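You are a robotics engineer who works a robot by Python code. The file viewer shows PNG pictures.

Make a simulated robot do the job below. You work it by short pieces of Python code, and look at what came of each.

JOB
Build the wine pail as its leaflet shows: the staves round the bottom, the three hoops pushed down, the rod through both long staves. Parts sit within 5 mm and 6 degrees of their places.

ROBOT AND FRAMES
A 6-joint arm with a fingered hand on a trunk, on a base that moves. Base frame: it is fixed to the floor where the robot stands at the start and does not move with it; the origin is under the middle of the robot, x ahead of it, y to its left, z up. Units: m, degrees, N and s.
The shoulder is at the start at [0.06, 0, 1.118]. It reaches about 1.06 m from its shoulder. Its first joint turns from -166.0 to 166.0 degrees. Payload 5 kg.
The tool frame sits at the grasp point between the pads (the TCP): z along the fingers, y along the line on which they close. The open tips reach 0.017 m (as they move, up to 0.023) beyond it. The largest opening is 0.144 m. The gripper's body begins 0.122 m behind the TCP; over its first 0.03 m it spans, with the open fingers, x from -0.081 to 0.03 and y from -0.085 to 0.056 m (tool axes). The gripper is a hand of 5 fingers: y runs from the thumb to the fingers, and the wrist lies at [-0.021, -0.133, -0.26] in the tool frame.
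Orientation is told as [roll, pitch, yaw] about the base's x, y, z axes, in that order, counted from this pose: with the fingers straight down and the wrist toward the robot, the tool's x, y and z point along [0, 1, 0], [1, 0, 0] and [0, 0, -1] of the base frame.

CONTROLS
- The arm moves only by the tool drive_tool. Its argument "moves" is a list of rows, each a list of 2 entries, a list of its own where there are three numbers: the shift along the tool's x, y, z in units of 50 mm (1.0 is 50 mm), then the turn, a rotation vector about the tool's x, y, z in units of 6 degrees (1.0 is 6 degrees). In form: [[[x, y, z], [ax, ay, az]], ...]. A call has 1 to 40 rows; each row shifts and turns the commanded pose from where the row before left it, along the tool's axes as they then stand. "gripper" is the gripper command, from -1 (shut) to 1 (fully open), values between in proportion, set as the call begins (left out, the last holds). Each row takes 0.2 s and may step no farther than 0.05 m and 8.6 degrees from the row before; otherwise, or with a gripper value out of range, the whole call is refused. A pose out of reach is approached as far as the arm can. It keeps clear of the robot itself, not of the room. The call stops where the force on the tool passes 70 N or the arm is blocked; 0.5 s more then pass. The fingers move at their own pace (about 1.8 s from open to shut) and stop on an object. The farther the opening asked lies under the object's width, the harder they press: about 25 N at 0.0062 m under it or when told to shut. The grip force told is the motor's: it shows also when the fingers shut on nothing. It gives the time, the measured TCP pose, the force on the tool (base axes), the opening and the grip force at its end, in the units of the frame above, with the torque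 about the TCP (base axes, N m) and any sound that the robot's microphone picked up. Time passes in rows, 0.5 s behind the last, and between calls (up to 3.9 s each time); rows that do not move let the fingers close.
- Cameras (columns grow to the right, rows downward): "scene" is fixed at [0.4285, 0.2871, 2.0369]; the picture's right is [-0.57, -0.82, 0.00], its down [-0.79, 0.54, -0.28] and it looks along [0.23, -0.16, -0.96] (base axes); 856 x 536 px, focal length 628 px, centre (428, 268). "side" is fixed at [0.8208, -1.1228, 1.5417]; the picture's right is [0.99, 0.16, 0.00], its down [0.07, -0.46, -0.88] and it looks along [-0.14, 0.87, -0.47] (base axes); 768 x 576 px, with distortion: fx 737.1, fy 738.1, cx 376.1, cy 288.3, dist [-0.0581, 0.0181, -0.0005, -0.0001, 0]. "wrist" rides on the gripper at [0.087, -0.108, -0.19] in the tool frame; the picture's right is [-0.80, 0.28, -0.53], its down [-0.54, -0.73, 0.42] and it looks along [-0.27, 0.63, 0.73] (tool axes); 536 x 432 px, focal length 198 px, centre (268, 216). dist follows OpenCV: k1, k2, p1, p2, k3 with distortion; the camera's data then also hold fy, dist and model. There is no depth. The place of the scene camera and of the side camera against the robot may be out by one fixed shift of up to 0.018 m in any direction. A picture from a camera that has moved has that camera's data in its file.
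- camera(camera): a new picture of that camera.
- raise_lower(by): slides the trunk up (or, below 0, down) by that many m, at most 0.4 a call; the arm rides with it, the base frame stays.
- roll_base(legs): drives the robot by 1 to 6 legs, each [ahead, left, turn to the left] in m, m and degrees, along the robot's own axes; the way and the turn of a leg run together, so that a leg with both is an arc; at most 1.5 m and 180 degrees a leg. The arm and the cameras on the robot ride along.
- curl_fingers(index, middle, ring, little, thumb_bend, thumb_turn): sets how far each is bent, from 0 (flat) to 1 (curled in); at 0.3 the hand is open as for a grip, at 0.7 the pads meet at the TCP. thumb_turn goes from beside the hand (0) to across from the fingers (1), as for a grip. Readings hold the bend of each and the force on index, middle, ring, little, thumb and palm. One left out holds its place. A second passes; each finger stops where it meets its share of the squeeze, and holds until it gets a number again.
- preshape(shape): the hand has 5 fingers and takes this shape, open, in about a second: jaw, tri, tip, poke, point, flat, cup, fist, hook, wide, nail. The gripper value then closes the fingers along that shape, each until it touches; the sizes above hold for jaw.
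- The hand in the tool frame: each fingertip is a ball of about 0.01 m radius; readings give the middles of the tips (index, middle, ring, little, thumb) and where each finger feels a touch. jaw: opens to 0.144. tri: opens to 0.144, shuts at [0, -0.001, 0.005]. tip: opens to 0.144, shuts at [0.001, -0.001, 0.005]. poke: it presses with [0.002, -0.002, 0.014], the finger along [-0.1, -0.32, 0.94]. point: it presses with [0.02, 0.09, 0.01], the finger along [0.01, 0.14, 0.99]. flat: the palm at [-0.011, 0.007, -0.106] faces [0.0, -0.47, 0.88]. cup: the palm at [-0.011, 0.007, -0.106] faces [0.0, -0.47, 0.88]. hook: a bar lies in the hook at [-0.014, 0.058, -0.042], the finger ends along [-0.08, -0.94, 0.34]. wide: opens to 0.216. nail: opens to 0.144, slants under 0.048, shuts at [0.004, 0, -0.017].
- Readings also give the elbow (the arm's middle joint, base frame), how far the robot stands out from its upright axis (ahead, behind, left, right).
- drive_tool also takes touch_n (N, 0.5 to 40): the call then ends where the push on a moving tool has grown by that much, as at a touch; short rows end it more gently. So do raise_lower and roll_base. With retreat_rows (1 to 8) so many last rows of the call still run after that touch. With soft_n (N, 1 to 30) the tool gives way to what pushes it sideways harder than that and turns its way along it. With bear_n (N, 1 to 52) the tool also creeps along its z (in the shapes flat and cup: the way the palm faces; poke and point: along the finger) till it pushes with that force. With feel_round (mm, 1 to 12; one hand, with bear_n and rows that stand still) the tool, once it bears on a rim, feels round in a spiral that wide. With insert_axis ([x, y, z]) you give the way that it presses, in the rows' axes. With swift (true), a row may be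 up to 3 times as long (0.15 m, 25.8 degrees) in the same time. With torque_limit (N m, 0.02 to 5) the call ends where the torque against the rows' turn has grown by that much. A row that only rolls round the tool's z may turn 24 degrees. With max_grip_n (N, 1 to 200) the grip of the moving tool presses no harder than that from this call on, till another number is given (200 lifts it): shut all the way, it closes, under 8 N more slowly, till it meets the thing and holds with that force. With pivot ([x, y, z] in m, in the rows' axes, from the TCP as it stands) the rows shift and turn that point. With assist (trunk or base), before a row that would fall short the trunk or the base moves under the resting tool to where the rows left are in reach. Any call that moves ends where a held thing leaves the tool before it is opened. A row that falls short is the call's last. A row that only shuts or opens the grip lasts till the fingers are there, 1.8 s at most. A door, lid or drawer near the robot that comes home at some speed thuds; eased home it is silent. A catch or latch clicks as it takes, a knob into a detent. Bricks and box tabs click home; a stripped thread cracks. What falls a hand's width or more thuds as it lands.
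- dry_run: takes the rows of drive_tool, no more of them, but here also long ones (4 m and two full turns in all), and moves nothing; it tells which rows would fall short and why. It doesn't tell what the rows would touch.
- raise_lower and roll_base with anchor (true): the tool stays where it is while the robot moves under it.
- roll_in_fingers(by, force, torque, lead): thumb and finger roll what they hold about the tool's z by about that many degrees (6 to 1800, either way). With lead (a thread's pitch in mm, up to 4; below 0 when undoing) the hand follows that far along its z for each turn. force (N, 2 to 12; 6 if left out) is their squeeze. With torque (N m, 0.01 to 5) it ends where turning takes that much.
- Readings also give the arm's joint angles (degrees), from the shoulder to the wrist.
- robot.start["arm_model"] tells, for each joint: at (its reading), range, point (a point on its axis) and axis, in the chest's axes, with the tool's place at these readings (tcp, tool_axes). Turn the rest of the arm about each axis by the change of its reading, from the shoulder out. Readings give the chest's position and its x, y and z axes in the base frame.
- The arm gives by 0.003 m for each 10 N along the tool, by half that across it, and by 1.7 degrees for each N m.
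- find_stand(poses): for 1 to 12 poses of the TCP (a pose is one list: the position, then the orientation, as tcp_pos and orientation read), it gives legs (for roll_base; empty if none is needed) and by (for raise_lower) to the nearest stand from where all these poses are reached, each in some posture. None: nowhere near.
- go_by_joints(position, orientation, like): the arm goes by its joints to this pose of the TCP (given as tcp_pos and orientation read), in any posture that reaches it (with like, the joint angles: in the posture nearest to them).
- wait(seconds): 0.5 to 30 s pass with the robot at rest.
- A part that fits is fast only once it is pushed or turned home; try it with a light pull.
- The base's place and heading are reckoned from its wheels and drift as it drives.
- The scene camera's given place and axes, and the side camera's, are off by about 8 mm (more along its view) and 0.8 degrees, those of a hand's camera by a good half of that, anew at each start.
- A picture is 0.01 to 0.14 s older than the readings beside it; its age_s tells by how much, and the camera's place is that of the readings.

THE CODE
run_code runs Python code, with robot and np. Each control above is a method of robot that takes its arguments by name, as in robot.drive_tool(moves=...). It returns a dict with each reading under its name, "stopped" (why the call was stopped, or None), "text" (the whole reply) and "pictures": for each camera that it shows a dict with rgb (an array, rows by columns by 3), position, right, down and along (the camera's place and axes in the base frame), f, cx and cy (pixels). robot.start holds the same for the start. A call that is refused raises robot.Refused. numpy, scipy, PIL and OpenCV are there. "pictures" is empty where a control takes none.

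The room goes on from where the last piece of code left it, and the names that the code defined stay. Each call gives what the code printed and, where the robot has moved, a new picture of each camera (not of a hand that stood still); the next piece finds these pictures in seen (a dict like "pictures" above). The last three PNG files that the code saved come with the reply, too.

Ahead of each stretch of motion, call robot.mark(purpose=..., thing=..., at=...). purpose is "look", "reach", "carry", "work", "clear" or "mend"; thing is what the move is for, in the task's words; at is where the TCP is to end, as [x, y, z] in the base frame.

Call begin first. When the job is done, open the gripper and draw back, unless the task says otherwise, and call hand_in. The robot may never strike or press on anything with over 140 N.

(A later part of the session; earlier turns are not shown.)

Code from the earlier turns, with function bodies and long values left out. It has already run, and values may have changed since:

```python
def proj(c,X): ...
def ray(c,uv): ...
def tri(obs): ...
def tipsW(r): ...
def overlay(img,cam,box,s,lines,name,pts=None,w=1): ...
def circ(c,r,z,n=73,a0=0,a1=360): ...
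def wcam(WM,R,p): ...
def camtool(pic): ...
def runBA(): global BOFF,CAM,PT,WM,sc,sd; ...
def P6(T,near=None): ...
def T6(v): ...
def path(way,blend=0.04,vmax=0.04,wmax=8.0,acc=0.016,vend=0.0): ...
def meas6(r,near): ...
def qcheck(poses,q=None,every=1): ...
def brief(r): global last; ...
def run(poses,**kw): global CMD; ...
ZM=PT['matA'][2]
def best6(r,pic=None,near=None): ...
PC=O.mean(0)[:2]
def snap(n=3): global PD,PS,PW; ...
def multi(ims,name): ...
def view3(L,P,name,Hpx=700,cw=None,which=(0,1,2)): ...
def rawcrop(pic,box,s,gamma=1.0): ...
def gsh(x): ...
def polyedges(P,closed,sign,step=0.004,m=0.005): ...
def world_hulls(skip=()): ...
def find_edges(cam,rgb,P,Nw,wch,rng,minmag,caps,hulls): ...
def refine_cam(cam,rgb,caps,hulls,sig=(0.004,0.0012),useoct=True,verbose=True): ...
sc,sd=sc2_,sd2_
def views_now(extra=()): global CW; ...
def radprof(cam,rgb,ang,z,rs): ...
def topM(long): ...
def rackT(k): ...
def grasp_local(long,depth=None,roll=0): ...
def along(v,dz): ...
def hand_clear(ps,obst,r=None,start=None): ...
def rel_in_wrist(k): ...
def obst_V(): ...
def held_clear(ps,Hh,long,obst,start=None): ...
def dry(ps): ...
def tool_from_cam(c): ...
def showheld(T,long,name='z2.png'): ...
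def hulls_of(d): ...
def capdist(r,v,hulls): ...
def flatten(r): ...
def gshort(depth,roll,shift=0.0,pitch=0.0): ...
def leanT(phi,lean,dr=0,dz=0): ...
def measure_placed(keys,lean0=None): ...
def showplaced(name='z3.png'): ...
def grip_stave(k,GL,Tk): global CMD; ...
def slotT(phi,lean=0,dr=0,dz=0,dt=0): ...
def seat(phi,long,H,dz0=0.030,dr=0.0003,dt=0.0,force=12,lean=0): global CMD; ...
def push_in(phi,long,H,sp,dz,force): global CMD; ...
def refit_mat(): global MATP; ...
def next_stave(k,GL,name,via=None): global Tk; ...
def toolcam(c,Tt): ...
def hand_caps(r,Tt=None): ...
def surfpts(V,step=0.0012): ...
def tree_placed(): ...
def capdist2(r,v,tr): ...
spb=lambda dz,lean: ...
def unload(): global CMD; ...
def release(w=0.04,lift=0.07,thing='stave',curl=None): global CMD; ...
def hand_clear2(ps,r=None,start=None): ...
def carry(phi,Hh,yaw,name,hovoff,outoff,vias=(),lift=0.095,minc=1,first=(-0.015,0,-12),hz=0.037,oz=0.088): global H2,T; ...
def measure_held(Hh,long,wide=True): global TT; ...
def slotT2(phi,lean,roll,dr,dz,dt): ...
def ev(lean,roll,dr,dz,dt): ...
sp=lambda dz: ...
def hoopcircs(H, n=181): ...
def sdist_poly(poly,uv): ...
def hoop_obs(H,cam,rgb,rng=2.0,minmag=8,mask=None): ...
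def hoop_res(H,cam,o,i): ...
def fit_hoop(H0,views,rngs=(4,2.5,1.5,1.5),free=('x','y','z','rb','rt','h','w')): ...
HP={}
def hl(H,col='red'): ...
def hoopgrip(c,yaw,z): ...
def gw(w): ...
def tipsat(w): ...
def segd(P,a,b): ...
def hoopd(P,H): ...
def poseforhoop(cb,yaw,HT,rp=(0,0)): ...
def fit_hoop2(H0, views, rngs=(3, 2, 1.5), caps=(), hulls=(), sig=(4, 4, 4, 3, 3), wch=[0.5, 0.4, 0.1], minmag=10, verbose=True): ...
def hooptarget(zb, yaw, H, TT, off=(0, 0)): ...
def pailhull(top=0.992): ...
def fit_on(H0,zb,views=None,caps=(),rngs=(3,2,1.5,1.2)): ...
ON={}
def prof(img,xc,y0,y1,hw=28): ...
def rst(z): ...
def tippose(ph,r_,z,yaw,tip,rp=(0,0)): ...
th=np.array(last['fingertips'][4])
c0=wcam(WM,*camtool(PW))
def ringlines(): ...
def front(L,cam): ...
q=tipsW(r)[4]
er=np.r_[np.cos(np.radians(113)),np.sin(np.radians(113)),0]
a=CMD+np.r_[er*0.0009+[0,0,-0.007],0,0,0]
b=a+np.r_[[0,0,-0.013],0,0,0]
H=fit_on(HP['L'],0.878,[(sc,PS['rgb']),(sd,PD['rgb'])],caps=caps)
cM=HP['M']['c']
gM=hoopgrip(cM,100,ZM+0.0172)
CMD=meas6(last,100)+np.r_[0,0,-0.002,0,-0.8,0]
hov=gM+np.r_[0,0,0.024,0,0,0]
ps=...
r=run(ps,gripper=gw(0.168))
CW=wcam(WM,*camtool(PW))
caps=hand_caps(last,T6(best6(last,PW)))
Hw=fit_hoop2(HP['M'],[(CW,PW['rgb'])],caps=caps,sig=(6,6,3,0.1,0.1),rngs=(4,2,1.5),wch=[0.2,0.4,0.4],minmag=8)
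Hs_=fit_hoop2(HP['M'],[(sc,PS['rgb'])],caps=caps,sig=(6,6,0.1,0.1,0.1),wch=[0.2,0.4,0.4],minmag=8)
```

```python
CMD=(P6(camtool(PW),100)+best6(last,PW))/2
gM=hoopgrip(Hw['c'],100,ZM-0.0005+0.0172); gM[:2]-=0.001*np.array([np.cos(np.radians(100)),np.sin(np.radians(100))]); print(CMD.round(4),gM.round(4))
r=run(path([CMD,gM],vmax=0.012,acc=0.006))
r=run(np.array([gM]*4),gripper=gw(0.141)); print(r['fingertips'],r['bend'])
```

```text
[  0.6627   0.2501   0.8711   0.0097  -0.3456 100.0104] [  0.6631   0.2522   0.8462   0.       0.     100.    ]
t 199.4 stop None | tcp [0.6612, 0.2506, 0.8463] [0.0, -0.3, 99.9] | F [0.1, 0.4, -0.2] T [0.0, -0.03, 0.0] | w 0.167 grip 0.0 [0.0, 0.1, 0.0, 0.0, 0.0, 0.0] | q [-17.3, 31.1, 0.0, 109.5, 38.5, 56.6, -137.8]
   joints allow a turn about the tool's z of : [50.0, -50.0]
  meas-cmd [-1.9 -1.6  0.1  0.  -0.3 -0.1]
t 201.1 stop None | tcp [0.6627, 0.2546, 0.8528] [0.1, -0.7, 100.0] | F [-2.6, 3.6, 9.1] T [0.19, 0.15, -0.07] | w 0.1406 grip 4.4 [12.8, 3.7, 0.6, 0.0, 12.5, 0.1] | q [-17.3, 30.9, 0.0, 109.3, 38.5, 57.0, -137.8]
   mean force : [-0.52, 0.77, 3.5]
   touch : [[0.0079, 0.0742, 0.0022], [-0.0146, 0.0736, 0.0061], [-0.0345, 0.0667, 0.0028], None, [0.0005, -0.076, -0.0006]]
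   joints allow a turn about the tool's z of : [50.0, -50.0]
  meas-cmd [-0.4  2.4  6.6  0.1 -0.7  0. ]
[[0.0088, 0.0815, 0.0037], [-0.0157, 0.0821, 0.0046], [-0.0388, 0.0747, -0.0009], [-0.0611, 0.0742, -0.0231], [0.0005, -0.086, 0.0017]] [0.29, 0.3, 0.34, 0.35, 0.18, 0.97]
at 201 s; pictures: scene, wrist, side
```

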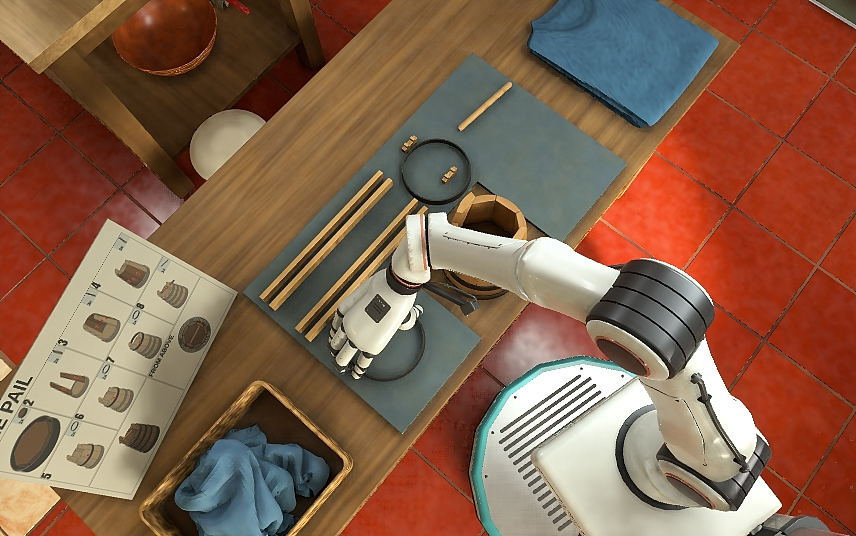

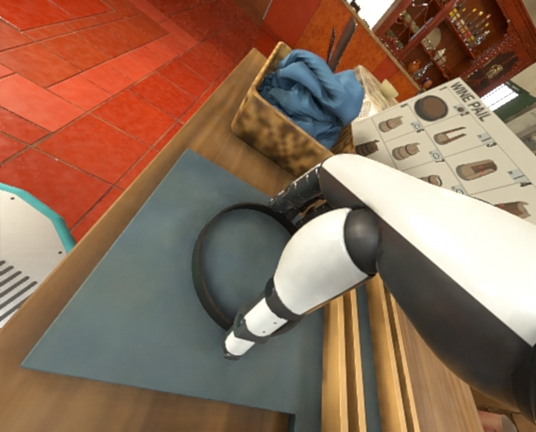

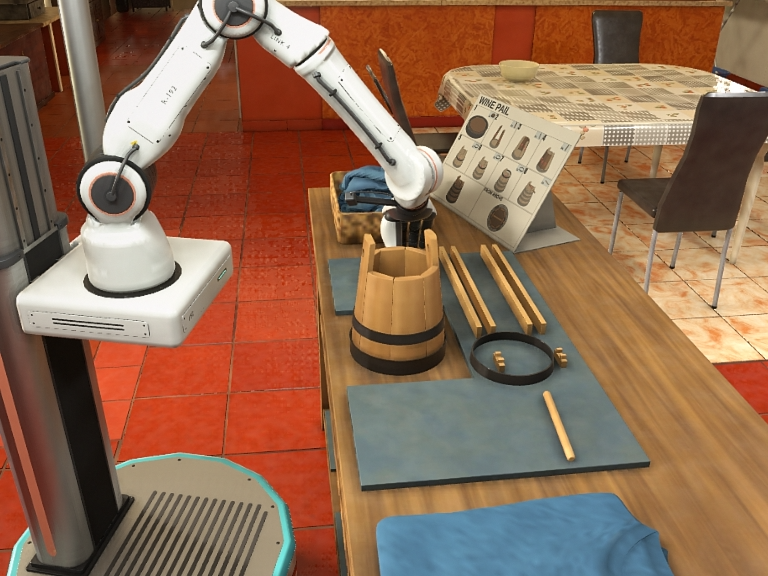

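```python
print(r['text'])
snap(3); CW=wcam(WM,*camtool(PW)); print(P6(camtool(PW),100).round(4),PW['clock']); caps=hand_caps(last,camtool(PW))
Hh=fit_hoop2(Hw,[(CW,PW['rgb']),(sc,PS['rgb'])],caps=caps,sig=(6,6,6,3,3),rngs=(4,2,1.5),wch=[0.2,0.4,0.4],minmag=8); Tq=camtool(PW); print((Tq[0].T@(Hh['c']-Tq[1])).round(4))
multi([overlay(PW['rgb'],CW,(170,170,340,380),4,hl(Hh),None),rawcrop(PW,(170,170,340,380),4,0.6),rawcrop(PS,(320,290,440,395),7,0.6)],'z1.png')
```

```text
clock: 201.1
tcp_pos: [0.6627, 0.2546, 0.8528]
orientation: [0.1, -0.7, 100.0]
contact_force: [-2.6, 3.6, 9.1]
mean force: [-0.52, 0.77, 3.5]
wrist_torque: [0.19, 0.15, -0.07]
gripper_width: 0.1406
finger_force: 4.4
shape: wide
bend: [0.29, 0.3, 0.34, 0.35, 0.18, 0.97]
finger forces: [12.8, 3.7, 0.6, 0.0, 12.5, 0.1]
fingertips: [[0.0088, 0.0815, 0.0037], [-0.0157, 0.0821, 0.0046], [-0.0388, 0.0747, -0.0009], [-0.0611, 0.0742, -0.0231], [0.0005, -0.086, 0.0017]]
touch: [[0.0079, 0.0742, 0.0022], [-0.0146, 0.0736, 0.0061], [-0.0345, 0.0667, 0.0028], -, [0.0005, -0.076, -0.0006]]
joint angles: [-17.3, 30.9, 0.0, 109.3, 38.5, 57.0, -137.8]
elbow: [0.4252, 0.0354, 1.3995]
joints allow a turn about the tool's z of: [50.0, -50.0]
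trunk travel left (down, up): [-0.527, 0.063]
robot x, y, heading: [0.159, -0.0262, -0.2]
stands out: [0.613, 0.319, 0.393, 0.319]
chest position: [0.1616, -0.0272, 1.1168]
chest axes: [[1.0, 0.0, -0.0006], [0.0, 1.0, -0.001], [0.0006, 0.001, 1.0]]
[ 0.664   0.2533  0.8519 -0.1371 -0.7052 99.8972] None
hoop c-PC [-31.9 255.4] zb 0.8294 tilt 2.75 low side at -164.0 res 0.86 [(55, 29), (52, 40)]
[-0.0024  0.0009  0.0224]
at 201 s; pictures: none, as the robot has not moved
```

View /workdir/runs/start0/z1.png

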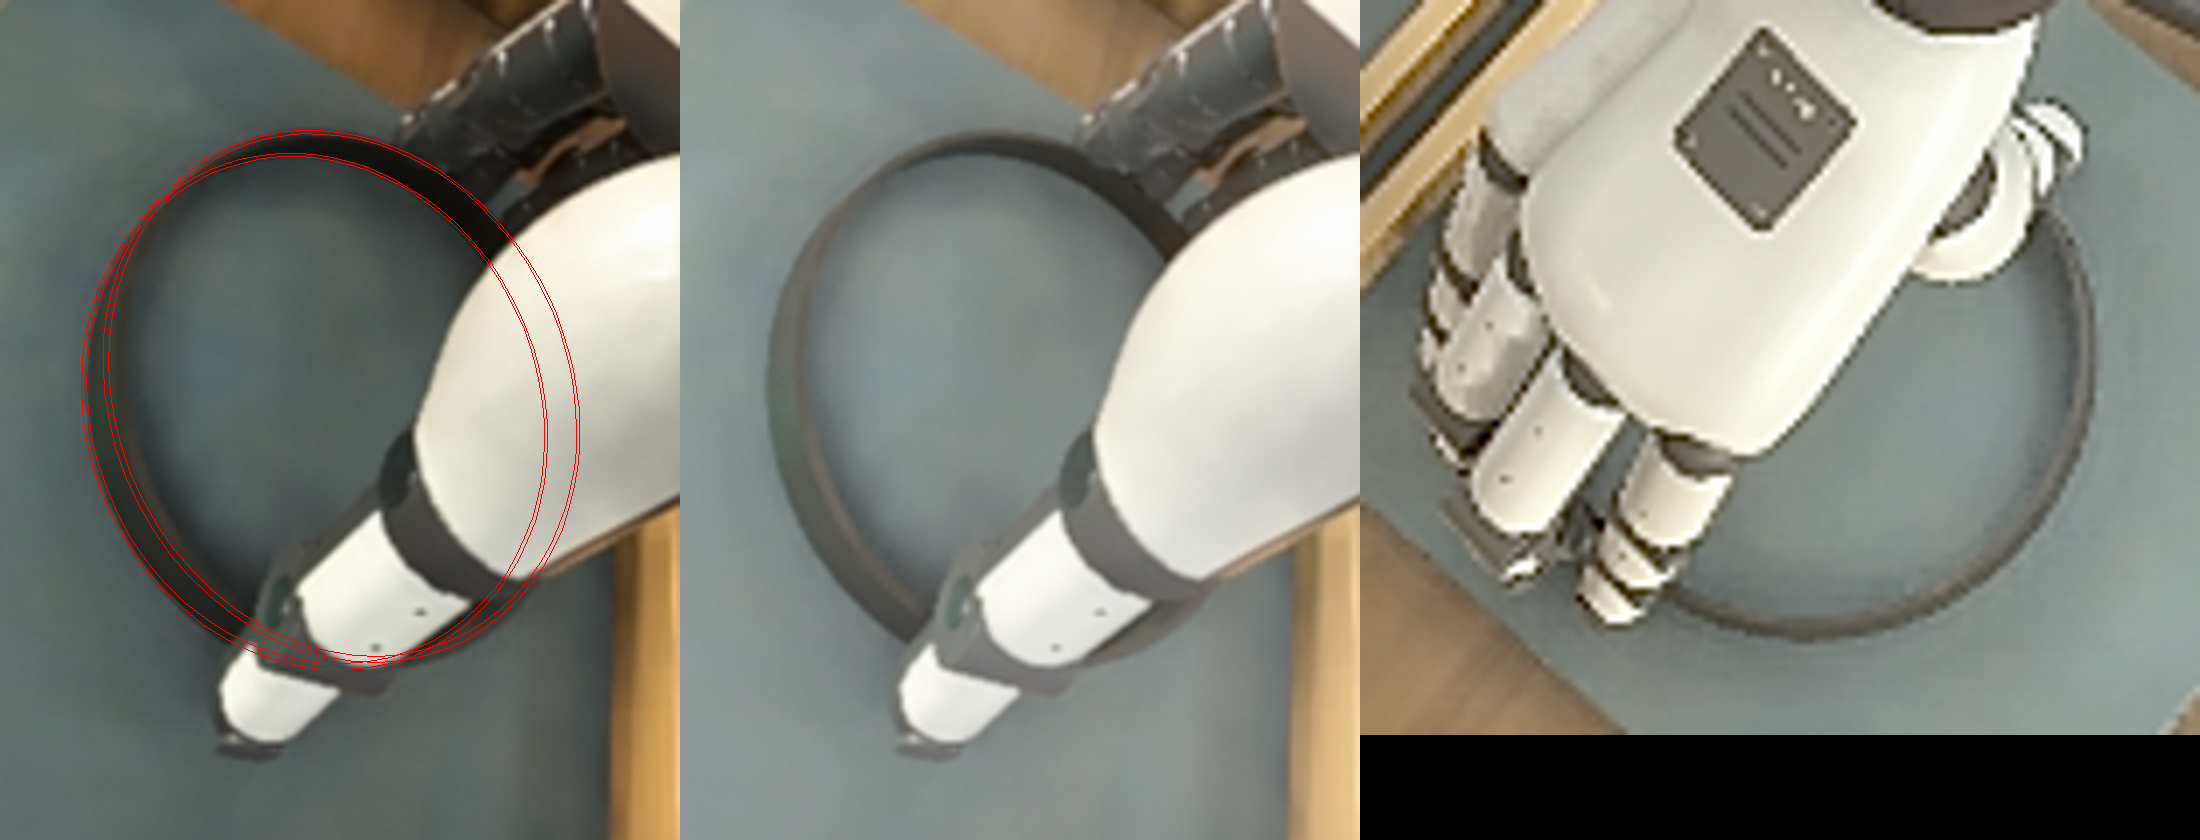

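```python
rr=robot.camera(camera='wrist'); print(rr['text'])
```

```text
taken
at 201 s; pictures: none, as the robot has not moved
```

```python
WT=wcam(WM,np.eye(3),np.zeros(3))
def onx(uv,x): d=ray(WT,np.array(uv,float)); return WT['t']+d*(x-WT['t'][0])/d[0]
print('tip px',proj(WT,np.array(last['fingertips'][4])))
print('IP axis end',onx((170+280/4,170+600/4),0.012).round(4),'MCP axis end',onx((170+397/4,170+480/4),0.014).round(4))
print('nail corners',onx((170+219/4,170+742/4),0.007).round(4),onx((170+277/4,170+755/4),-0.007).round(4))
print('flexed: IP',onx((150+350/4,150+795/4),0.011).round(4),'MCP',onx((150+485/4,150+600/4),0.018).round(4),'tip',[-0.0009,-0.0941,-0.0032])
```

```text
tip px [[234.0081 343.4441]]
IP axis end [ 0.012  -0.072  -0.0211] MCP axis end [ 0.014  -0.0535 -0.0593]
nail corners [ 0.007  -0.0966 -0.0036] [-0.007  -0.0948 -0.002 ]
flexed: IP [ 0.011  -0.0915 -0.032 ] MCP [ 0.018  -0.0643 -0.0733] tip [-0.0009, -0.0941, -0.0032]
at 201 s; pictures: none, as the robot has not moved
```

```python
robot.mark(purpose='mend',thing='middle hoop',at=list(gM[:3]))
r=run(np.array([gM]*3),gripper=gw(0.155)); print(r['fingertips'],r['bend'])
snap(2); CW=wcam(WM,*camtool(PW)); rawcrop(PW,(170,170,340,380),4,0.6).save('z1.png')
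```

```text
t 203.1 stop None | tcp [0.6631, 0.2545, 0.8527] [0.1, -0.6, 100.0] | F [-0.3, 0.3, -0.8] T [0.0, 0.01, -0.02] | w 0.156 grip 0.2 [0.1, 0.0, 0.0, 0.0, 0.1, 0.1] | q [-17.3, 30.9, 0.0, 109.3, 38.4, 57.0, -137.7]
   mean force : [-0.27, 0.08, -0.02]
   joints allow a turn about the tool's z of : [50.0, -50.0]
  meas-cmd [ 0.   2.3  6.5  0.1 -0.6  0. ]
[[0.0092, 0.0875, 0.0005], [-0.0155, 0.0879, 0.0031], [-0.0402, 0.0882, -0.0029], [-0.0606, 0.0852, -0.0299], [-0.0001, -0.0882, 0.0004]] [0.29, 0.28, 0.28, 0.26, 0.37, 0.97]
at 203 s; pictures: scene, wrist, side, z1.png
```

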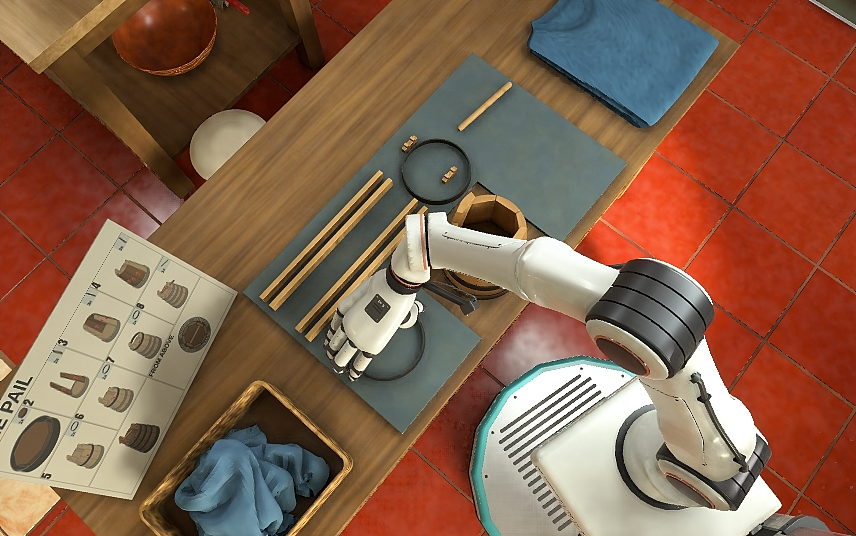

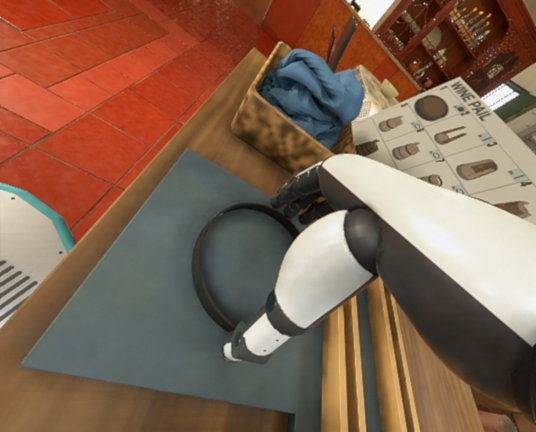

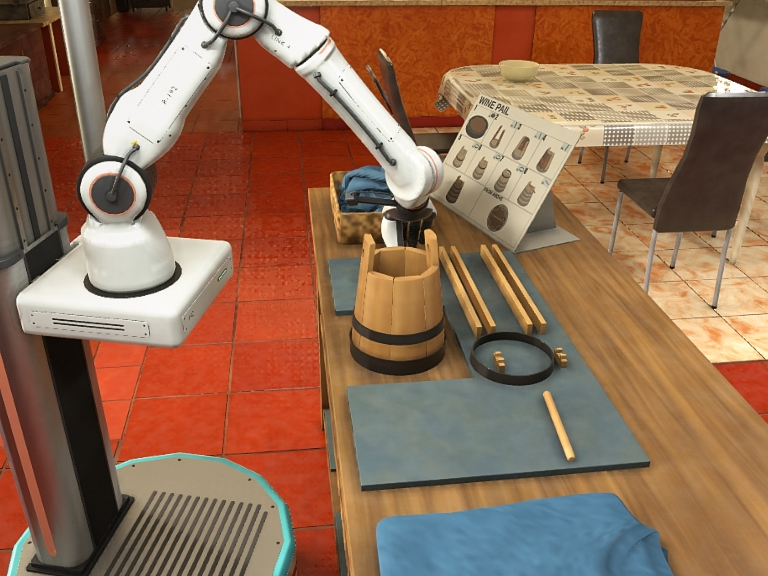

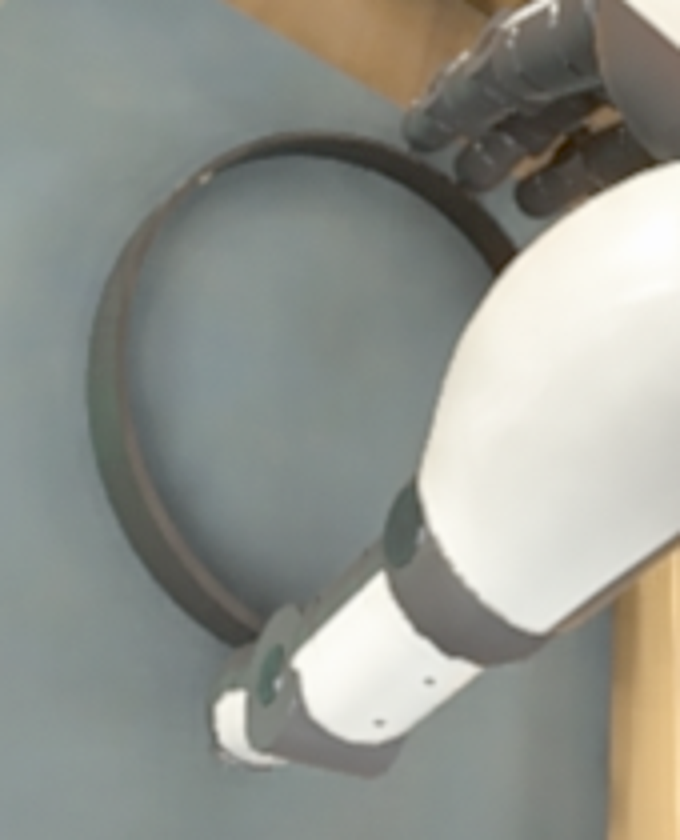

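```python
caps=hand_caps(last,camtool(PW)); G=dict(Hw); G['R']=np.eye(3)
Hw=fit_hoop2(G,[(CW,PW['rgb'])],caps=caps,sig=(6,6,1,0.1,0.1),rngs=(3,2,1.5),wch=[0.2,0.4,0.4],minmag=8); Tq=camtool(PW); ht=Tq[0].T@(Hw['c']-Tq[1]); print(ht.round(4),P6(Tq,100).round(4))
CMD=P6(Tq,100)
gM=poseforhoop(np.r_[Hw['c'][:2],ZM-0.0005],100,np.array([-0.003,-0.0015,0.0168])); print(gM.round(4))
r=run(path([CMD,gM],vmax=0.004,acc=0.004))
r=robot.curl_fingers(index=0.42,middle=0.42); brief(r); print(r['fingertips'],r['bend'])
```

```text
hoop c-PC [-31.4 254.7] zb 0.8297 tilt 0.59 low side at -91.0 res 0.18 [(66, 42)]
[-0.0035 -0.0002  0.0217] [ 0.6635  0.2536  0.8514  0.0813 -0.6315 99.9439]
[  0.6636   0.2552   0.8458   0.       0.     100.    ]
t 204.0 stop None | tcp [0.6625, 0.2539, 0.8451] [-0.1, -0.5, 100.3] | F [1.3, -1.9, 6.2] T [0.53, -0.03, -0.05] | w 0.1563 grip 0.1 [0.0, 6.4, 0.0, 0.1, 0.2, 0.0] | q [-17.5, 31.6, 0.0, 109.2, 38.9, 56.3, -138.3]
   touch : [None, [-0.0121, 0.0906, 0.0142], None, None, None]
   joints allow a turn about the tool's z of : [50.0, -50.0]
  meas-cmd [-1.1 -1.3 -0.7 -0.1 -0.5  0.3]
t 205.0 stop None | tcp [0.6624, 0.2562, 0.8441] [-0.3, -0.7, 100.3] | F [-0.5, 2.7, 6.6] T [0.59, 0.09, -0.04] | w 0.1527 grip 10.3 [8.4, 4.2, 0.0, 0.1, 7.3, 0.0] | q [-17.6, 31.7, 0.0, 109.2, 39.3, 56.4, -138.6]
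   mean force : [-0.23, 1.78, 7.05]
   touch : [[0.0086, 0.0692, 0.0054], [-0.0111, 0.0833, 0.0137], None, None, [-0.0001, -0.0814, -0.0044]]
[[0.01, 0.0751, 0.0049], [-0.0152, 0.0809, 0.0017], [-0.0402, 0.0882, -0.0029], [-0.0603, 0.0859, -0.03], [-0.0002, -0.0917, -0.001]] [0.34, 0.31, 0.28, 0.25, 0.38, 0.97]
at 205 s; pictures: scene, wrist, side
```

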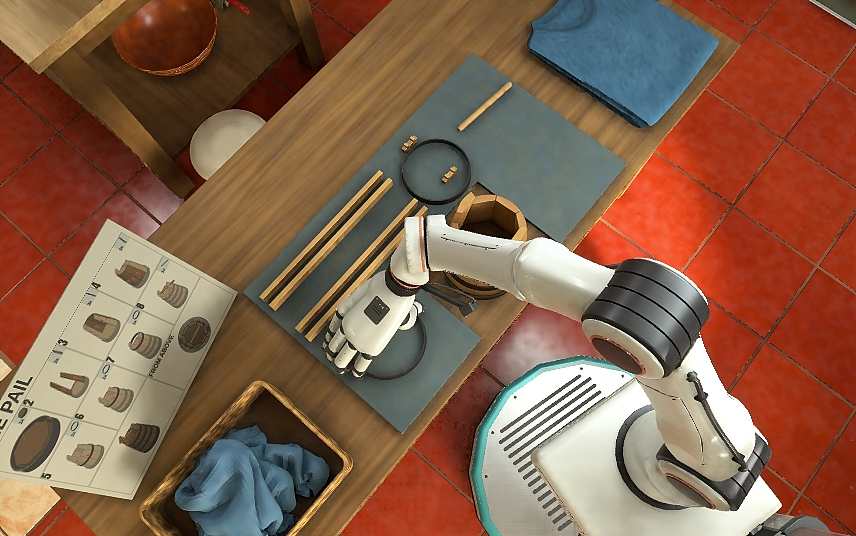

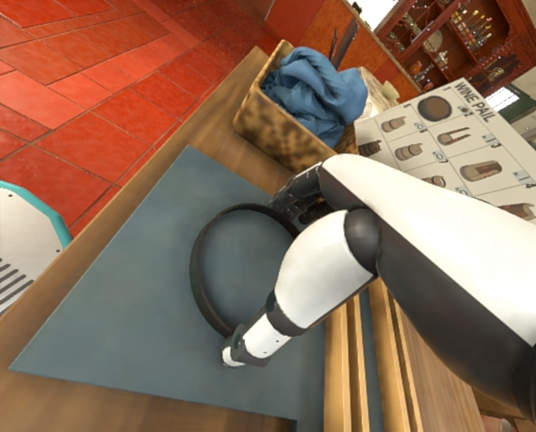

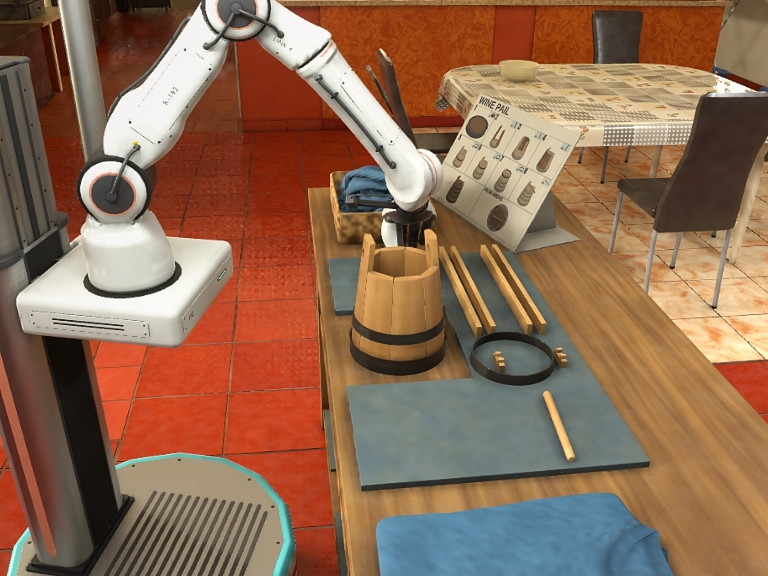

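```python
a=gM+np.r_[0,0,0.004,0,0,0]
r=run(np.array([(gM+a)/2,a,a,a])); print(r['fingertips'],r['bend'])
snap(2); CW=wcam(WM,*camtool(PW)); caps=hand_caps(last,camtool(PW)); G=dict(Hw); G['R']=np.eye(3); G['c']=Hw['c']+[0,-0.003,0.002]
Hh=fit_hoop2(G,[(CW,PW['rgb'])],caps=caps,sig=(6,6,3,2,2),rngs=(3,2,1.5),wch=[0.2,0.4,0.4],minmag=8); Tq=camtool(PW); HT=Tq[0].T@(Hh['c']-Tq[1]); print(HT.round(4))
overlay(PW['rgb'],CW,(170,170,340,380),4,hl(Hh),'z1.png')
```

```text
t 205.9 stop None | tcp [0.662, 0.2549, 0.8465] [-0.1, 0.0, 100.3] | F [1.0, 1.5, 3.1] T [0.32, 0.03, 0.0] | w 0.1526 grip 10.6 [6.9, 5.6, 0.0, 0.0, 8.9, 0.0] | q [-17.8, 31.3, 0.0, 109.2, 38.3, 56.0, -137.3]
   mean force : [0.27, 1.33, 2.05]
   touch : [[0.0089, 0.0683, 0.0047], [-0.0118, 0.0737, 0.0104], None, None, [0.0, -0.0826, -0.0047]]
   joints allow a turn about the tool's z of : [50.0, -50.0]
  meas-cmd [-1.6 -0.3 -3.3 -0.1  0.   0.3]
[[0.01, 0.0751, 0.0049], [-0.0158, 0.0756, 0.0029], [-0.0402, 0.0882, -0.0029], [-0.0603, 0.0859, -0.03], [0.0003, -0.0923, -0.0014]] [0.35, 0.34, 0.28, 0.25, 0.38, 0.97]
hoop c-PC [-30.4 250.6] zb 0.8307 tilt 0.65 low side at -10.0 res 0.17 [(60, 43)]
[-0.0026 -0.0067  0.0165]
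at 206 s; pictures: scene, wrist, side, z1.png
```

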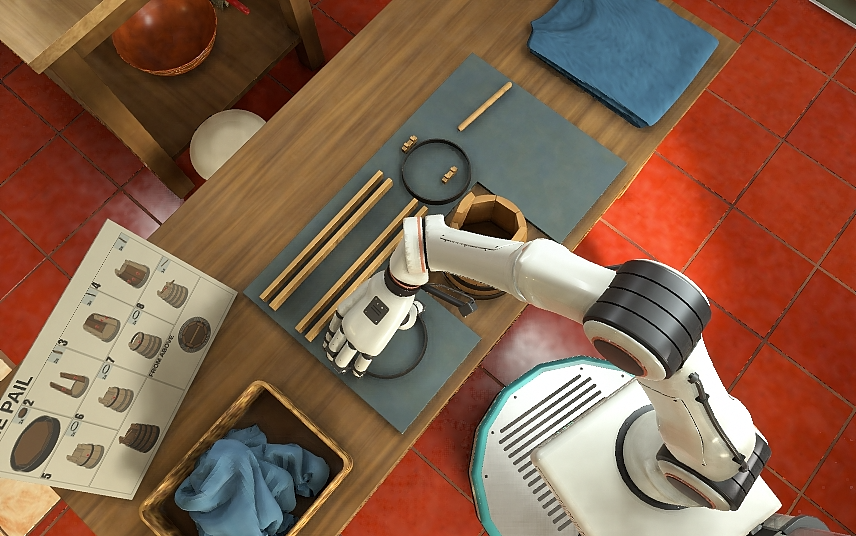

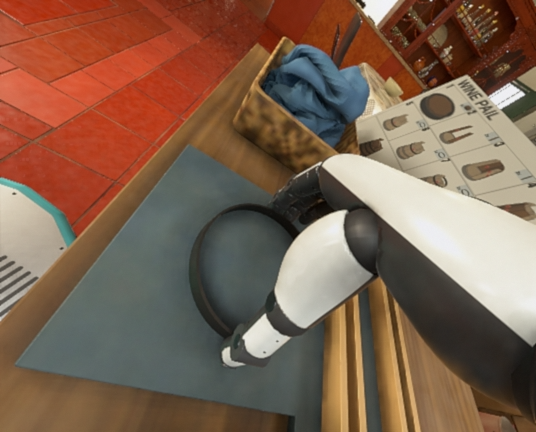

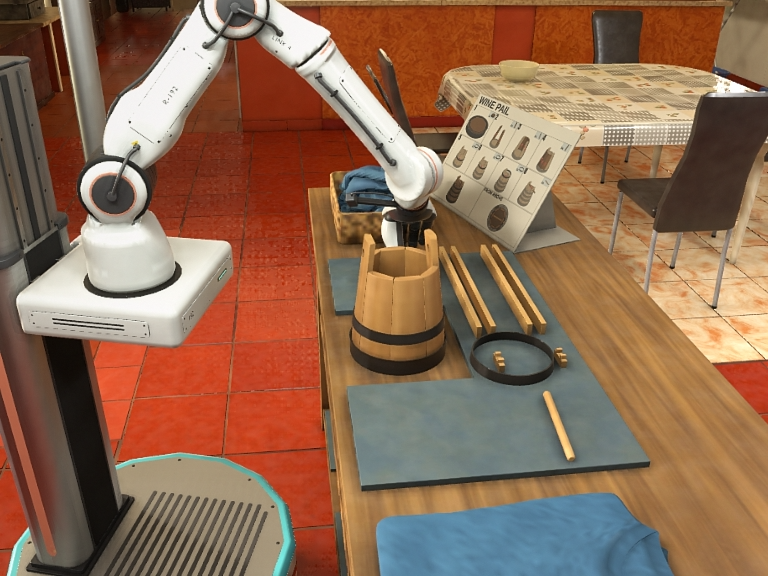

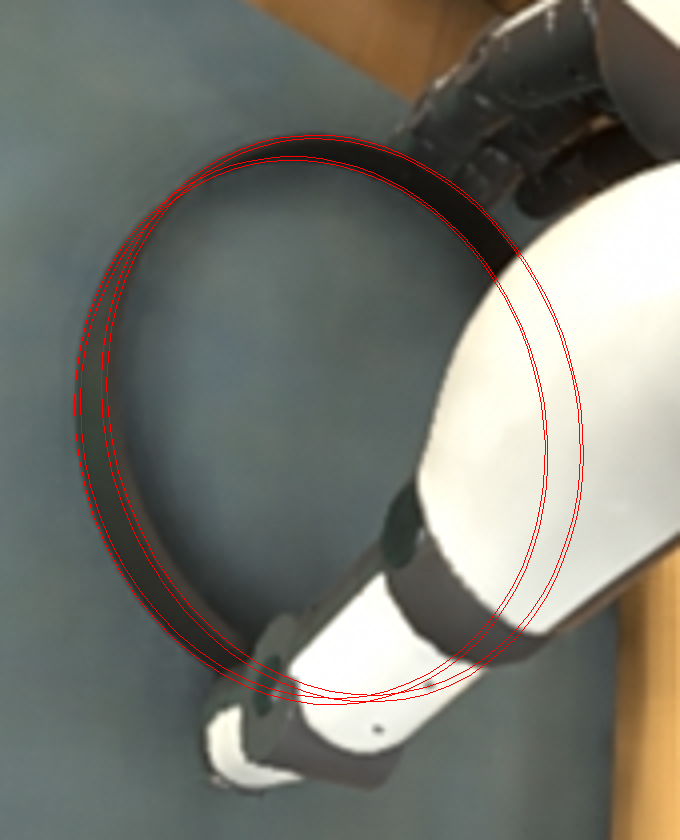

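```python
CMD=best6(last,PW); HP['M']['w']=0.002
over=poseforhoop(np.r_[PC[:2],1.054],102,HT)
robot.mark(purpose='carry',thing='middle hoop',at=list(poseforhoop(np.r_[PC[:2],0.93],102,HT)[:3]))
way=[CMD,CMD+np.r_[0,0,0.05,0,0,0],np.r_[0.668,0.205,1.087,0,0,101],over+np.r_[0,0,0.012,0,0,0],over]
ps=path(way,blend=[0.03,0.08,0.01],vmax=0.033,acc=0.007); print(len(ps)); Q=qcheck(ps)
for v in ps[6:]:
    d=np.linalg.norm(v[:2]-PC[:2]); print(round(d,3),round(v[2],3),end=' | ')
r=run(ps); print(r['fingertips'])
snap(3); vs=views_now(); TT=tool_from_cam(CW); print(P6(TT,100).round(4)); caps=hand_caps(last,TT)
H0=dict(HP['M']); H0['c']=TT[1]+TT[0]@HT; H0['R']=np.eye(3)
Hh=fit_hoop2(H0,[(sc,PS['rgb']),(sd,PD['rgb']),(CW,PW['rgb'])],caps=caps,hulls=world_hulls(),rngs=(4,3,2,1.5))
print('in tool',(TT[0].T@(Hh['c']-TT[1])).round(4))
P=np.r_[circ(PC,0.11,0.98),circ(PC,0.09,1.14)]
view3(hl(Hh),P,'z1.png',750,CW)
```

```text
18
q min [ -18.   11.    0.   95.    2.   57. -152.] max [  10.   31.    0.  109.   38.  104. -128.] maxstep [4. 3. 0. 2. 3. 5. 4.] err 0.0
0.232 0.996 | 0.222 1.027 | 0.206 1.054 | 0.181 1.074 | 0.151 1.084 | 0.119 1.085 | 0.087 1.084 | 0.055 1.084 | 0.031 1.083 | 0.013 1.082 | 0.007 1.075 | 0.007 1.07 | t 209.8 stop None | tcp [0.6948, 0.0047, 1.0711] [0.0, 0.3, 101.9] | F [1.0, 0.7, -1.4] T [-0.02, 0.0, -0.02] | w 0.1525 grip 10.1 [6.5, 3.1, 0.1, 0.0, 9.8, 0.1] | q [9.9, 15.4, 0.0, 96.1, 1.9, 102.5, -151.9]
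   touch : [[0.0098, 0.0673, 0.0046], [-0.0145, 0.0668, 0.0049], None, None, [0.0014, -0.0832, -0.0042]]
   joints allow a turn about the tool's z of : [90.0, -20.0]
  meas-cmd [ 0.5 -0.8  0.6  0.   0.3 -0.1]
[[0.0099, 0.0734, 0.0049], [-0.0154, 0.0751, 0.0024], [-0.0402, 0.0882, -0.0029], [-0.0603, 0.0859, -0.03], [0.0014, -0.0929, -0.0021]]
cam [ 0.03  0.08 -0.09] [-0.4 -0.2 -0.2] [(72, 0.02, 0.08)]
[  0.6941   0.0042   1.0729   0.0824   0.3494 101.9051]
hoop c-PC [-0.8 -2.4] zb 1.058 tilt 2.31 low side at 51.0 res 0.41 [(48, 48), (91, 76), (55, 50)]
in tool [-0.0018 -0.0075  0.0149]
at 210 s; pictures: scene, wrist, side
```

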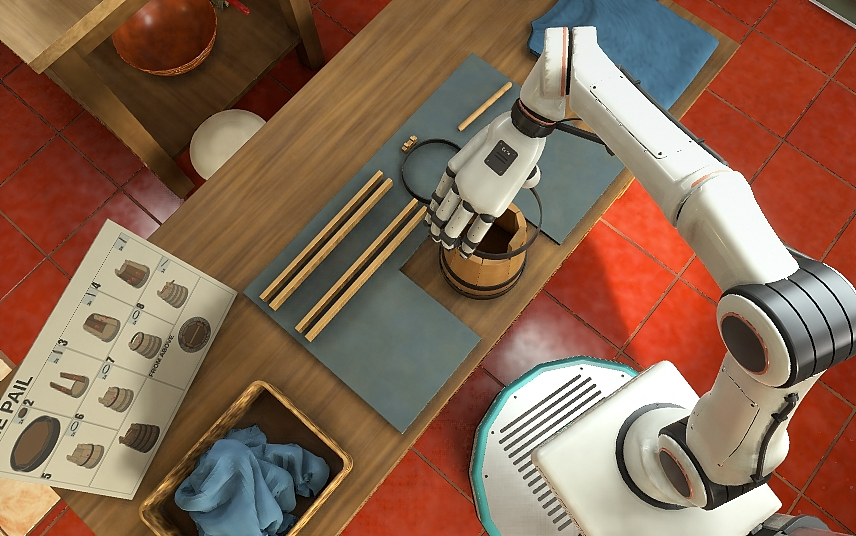

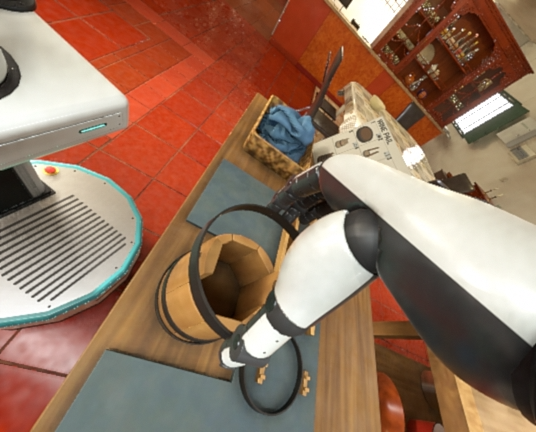

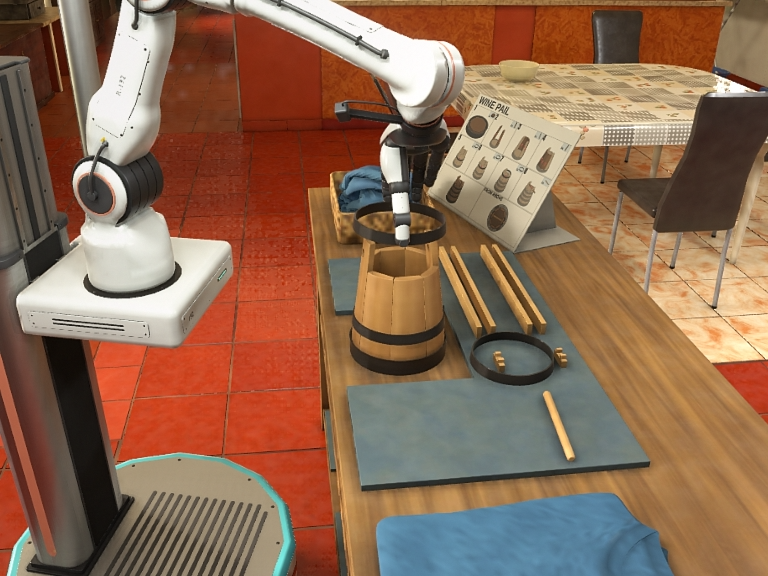

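```python
HT=TT[0].T@(Hh['c']-TT[1]); CMD=P6(TT,100); HR=TT[0].T@Hh['R']
a=hooptarget(1.04,102,Hh,TT,(0,0.0003)); b=hooptarget(0.962,102,Hh,TT,(0,0.0003)); c=hooptarget(0.926,102,Hh,TT,(0,0.0003))
print(a.round(4),b.round(4)); qcheck(np.array([a,b,c]))
r=run(path([CMD,a,b],blend=[0.01],vmax=0.02,acc=0.008,vend=0.004))
r=run(path([CMD,c],vmax=0.0035,acc=0.004,vend=0.003),touch_n=2.5)
print(r['fingertips'])
def heldnow(k):
    global TT,Hh,caps
    snap(3); vs=views_now(); TT=tool_from_cam(CW); print(P6(TT,CMD[5]).round(4))
    caps=hand_caps(last,TT); H0=dict(HP[k]); H0['c']=TT[1]+TT[0]@HT; H0['R']=TT[0]@HR
    Hh=fit_hoop2(H0,[(sc,PS['rgb']),(sd,PD['rgb']),(CW,PW['rgb'])],caps=caps,hulls=world_hulls())
    view3([],np.r_[circ(PC,0.1,0.84),circ(PC,0.09,1.09)],'z1.png',800,CW)
heldnow('M')
```

```text
[  0.6945   0.0064   1.055   -1.72    -1.0961 102.    ] [  0.6945   0.0064   0.977   -1.72    -1.0961 102.    ]
q min [  11.   16.    0.   98.    5.   85. -157.] max [  11.   24.    0.  105.   13.  100. -154.] maxstep [ 0.  5.  0.  5.  6. 10.  2.] err 0.0
t 211.7 stop None | tcp [0.6949, 0.0077, 0.9748] [-1.8, -0.8, 101.9] | F [0.4, 1.6, -0.4] T [0.02, -0.03, -0.01] | w 0.1525 grip 9.8 [6.7, 3.1, 0.1, 0.0, 9.9, 0.0] | q [10.6, 20.7, 0.0, 103.7, 10.9, 88.3, -155.3]
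   touch : [[0.0093, 0.0663, 0.0046], [-0.0149, 0.0672, 0.004], None, None, [0.0012, -0.0825, -0.0037]]
   joints allow a turn about the tool's z of : [80.0, -20.0]
  meas-cmd [ 0.4  1.3 -2.2 -0.1  0.3 -0.1]
t 213.8 stop stopped in row 8: the force on the tool changed by as much as was asked; the commanded pose now lies on the row's line, as far along as the tool got | tcp [0.692, 0.0063, 0.9553] [-1.8, -0.8, 101.9] | F [0.5, -0.9, -0.5] T [-0.02, -0.02, 0.01] | w 0.1525 grip 10.2 [6.5, 3.1, 0.0, 0.1, 10.6, 0.1] | q [10.7, 22.1, 0.0, 104.7, 12.3, 85.8, -155.9]
   touch : [[0.008, 0.0669, 0.0057], [-0.0153, 0.0666, 0.0033], None, None, [-0.0004, -0.084, -0.0042]]
   joints allow a turn about the tool's z of : [90.0, -20.0]
   stopped in row 8 : the force on the tool changed by as much as was asked; the commanded pose now lies on the row's line, as far along as the tool got
[[0.0099, 0.0734, 0.0049], [-0.0154, 0.0751, 0.0024], [-0.0402, 0.0882, -0.0029], [-0.0603, 0.0859, -0.03], [0.0014, -0.0929, -0.0021]]
cam [ 0.06  0.27 -0.15] [-1.4 -0.5 -0.6] [(71, 0.05, 0.11)]
[  0.6936   0.0055   0.9563  -1.5167  -0.7197 101.8173]
hoop c-PC [-0.7 -1. ] zb 0.9412 tilt 0.39 low side at -180.0 res 0.32 [(48, 40), (69, 48), (39, 8)]
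at 214 s; pictures: scene, wrist, side, z1.png
```

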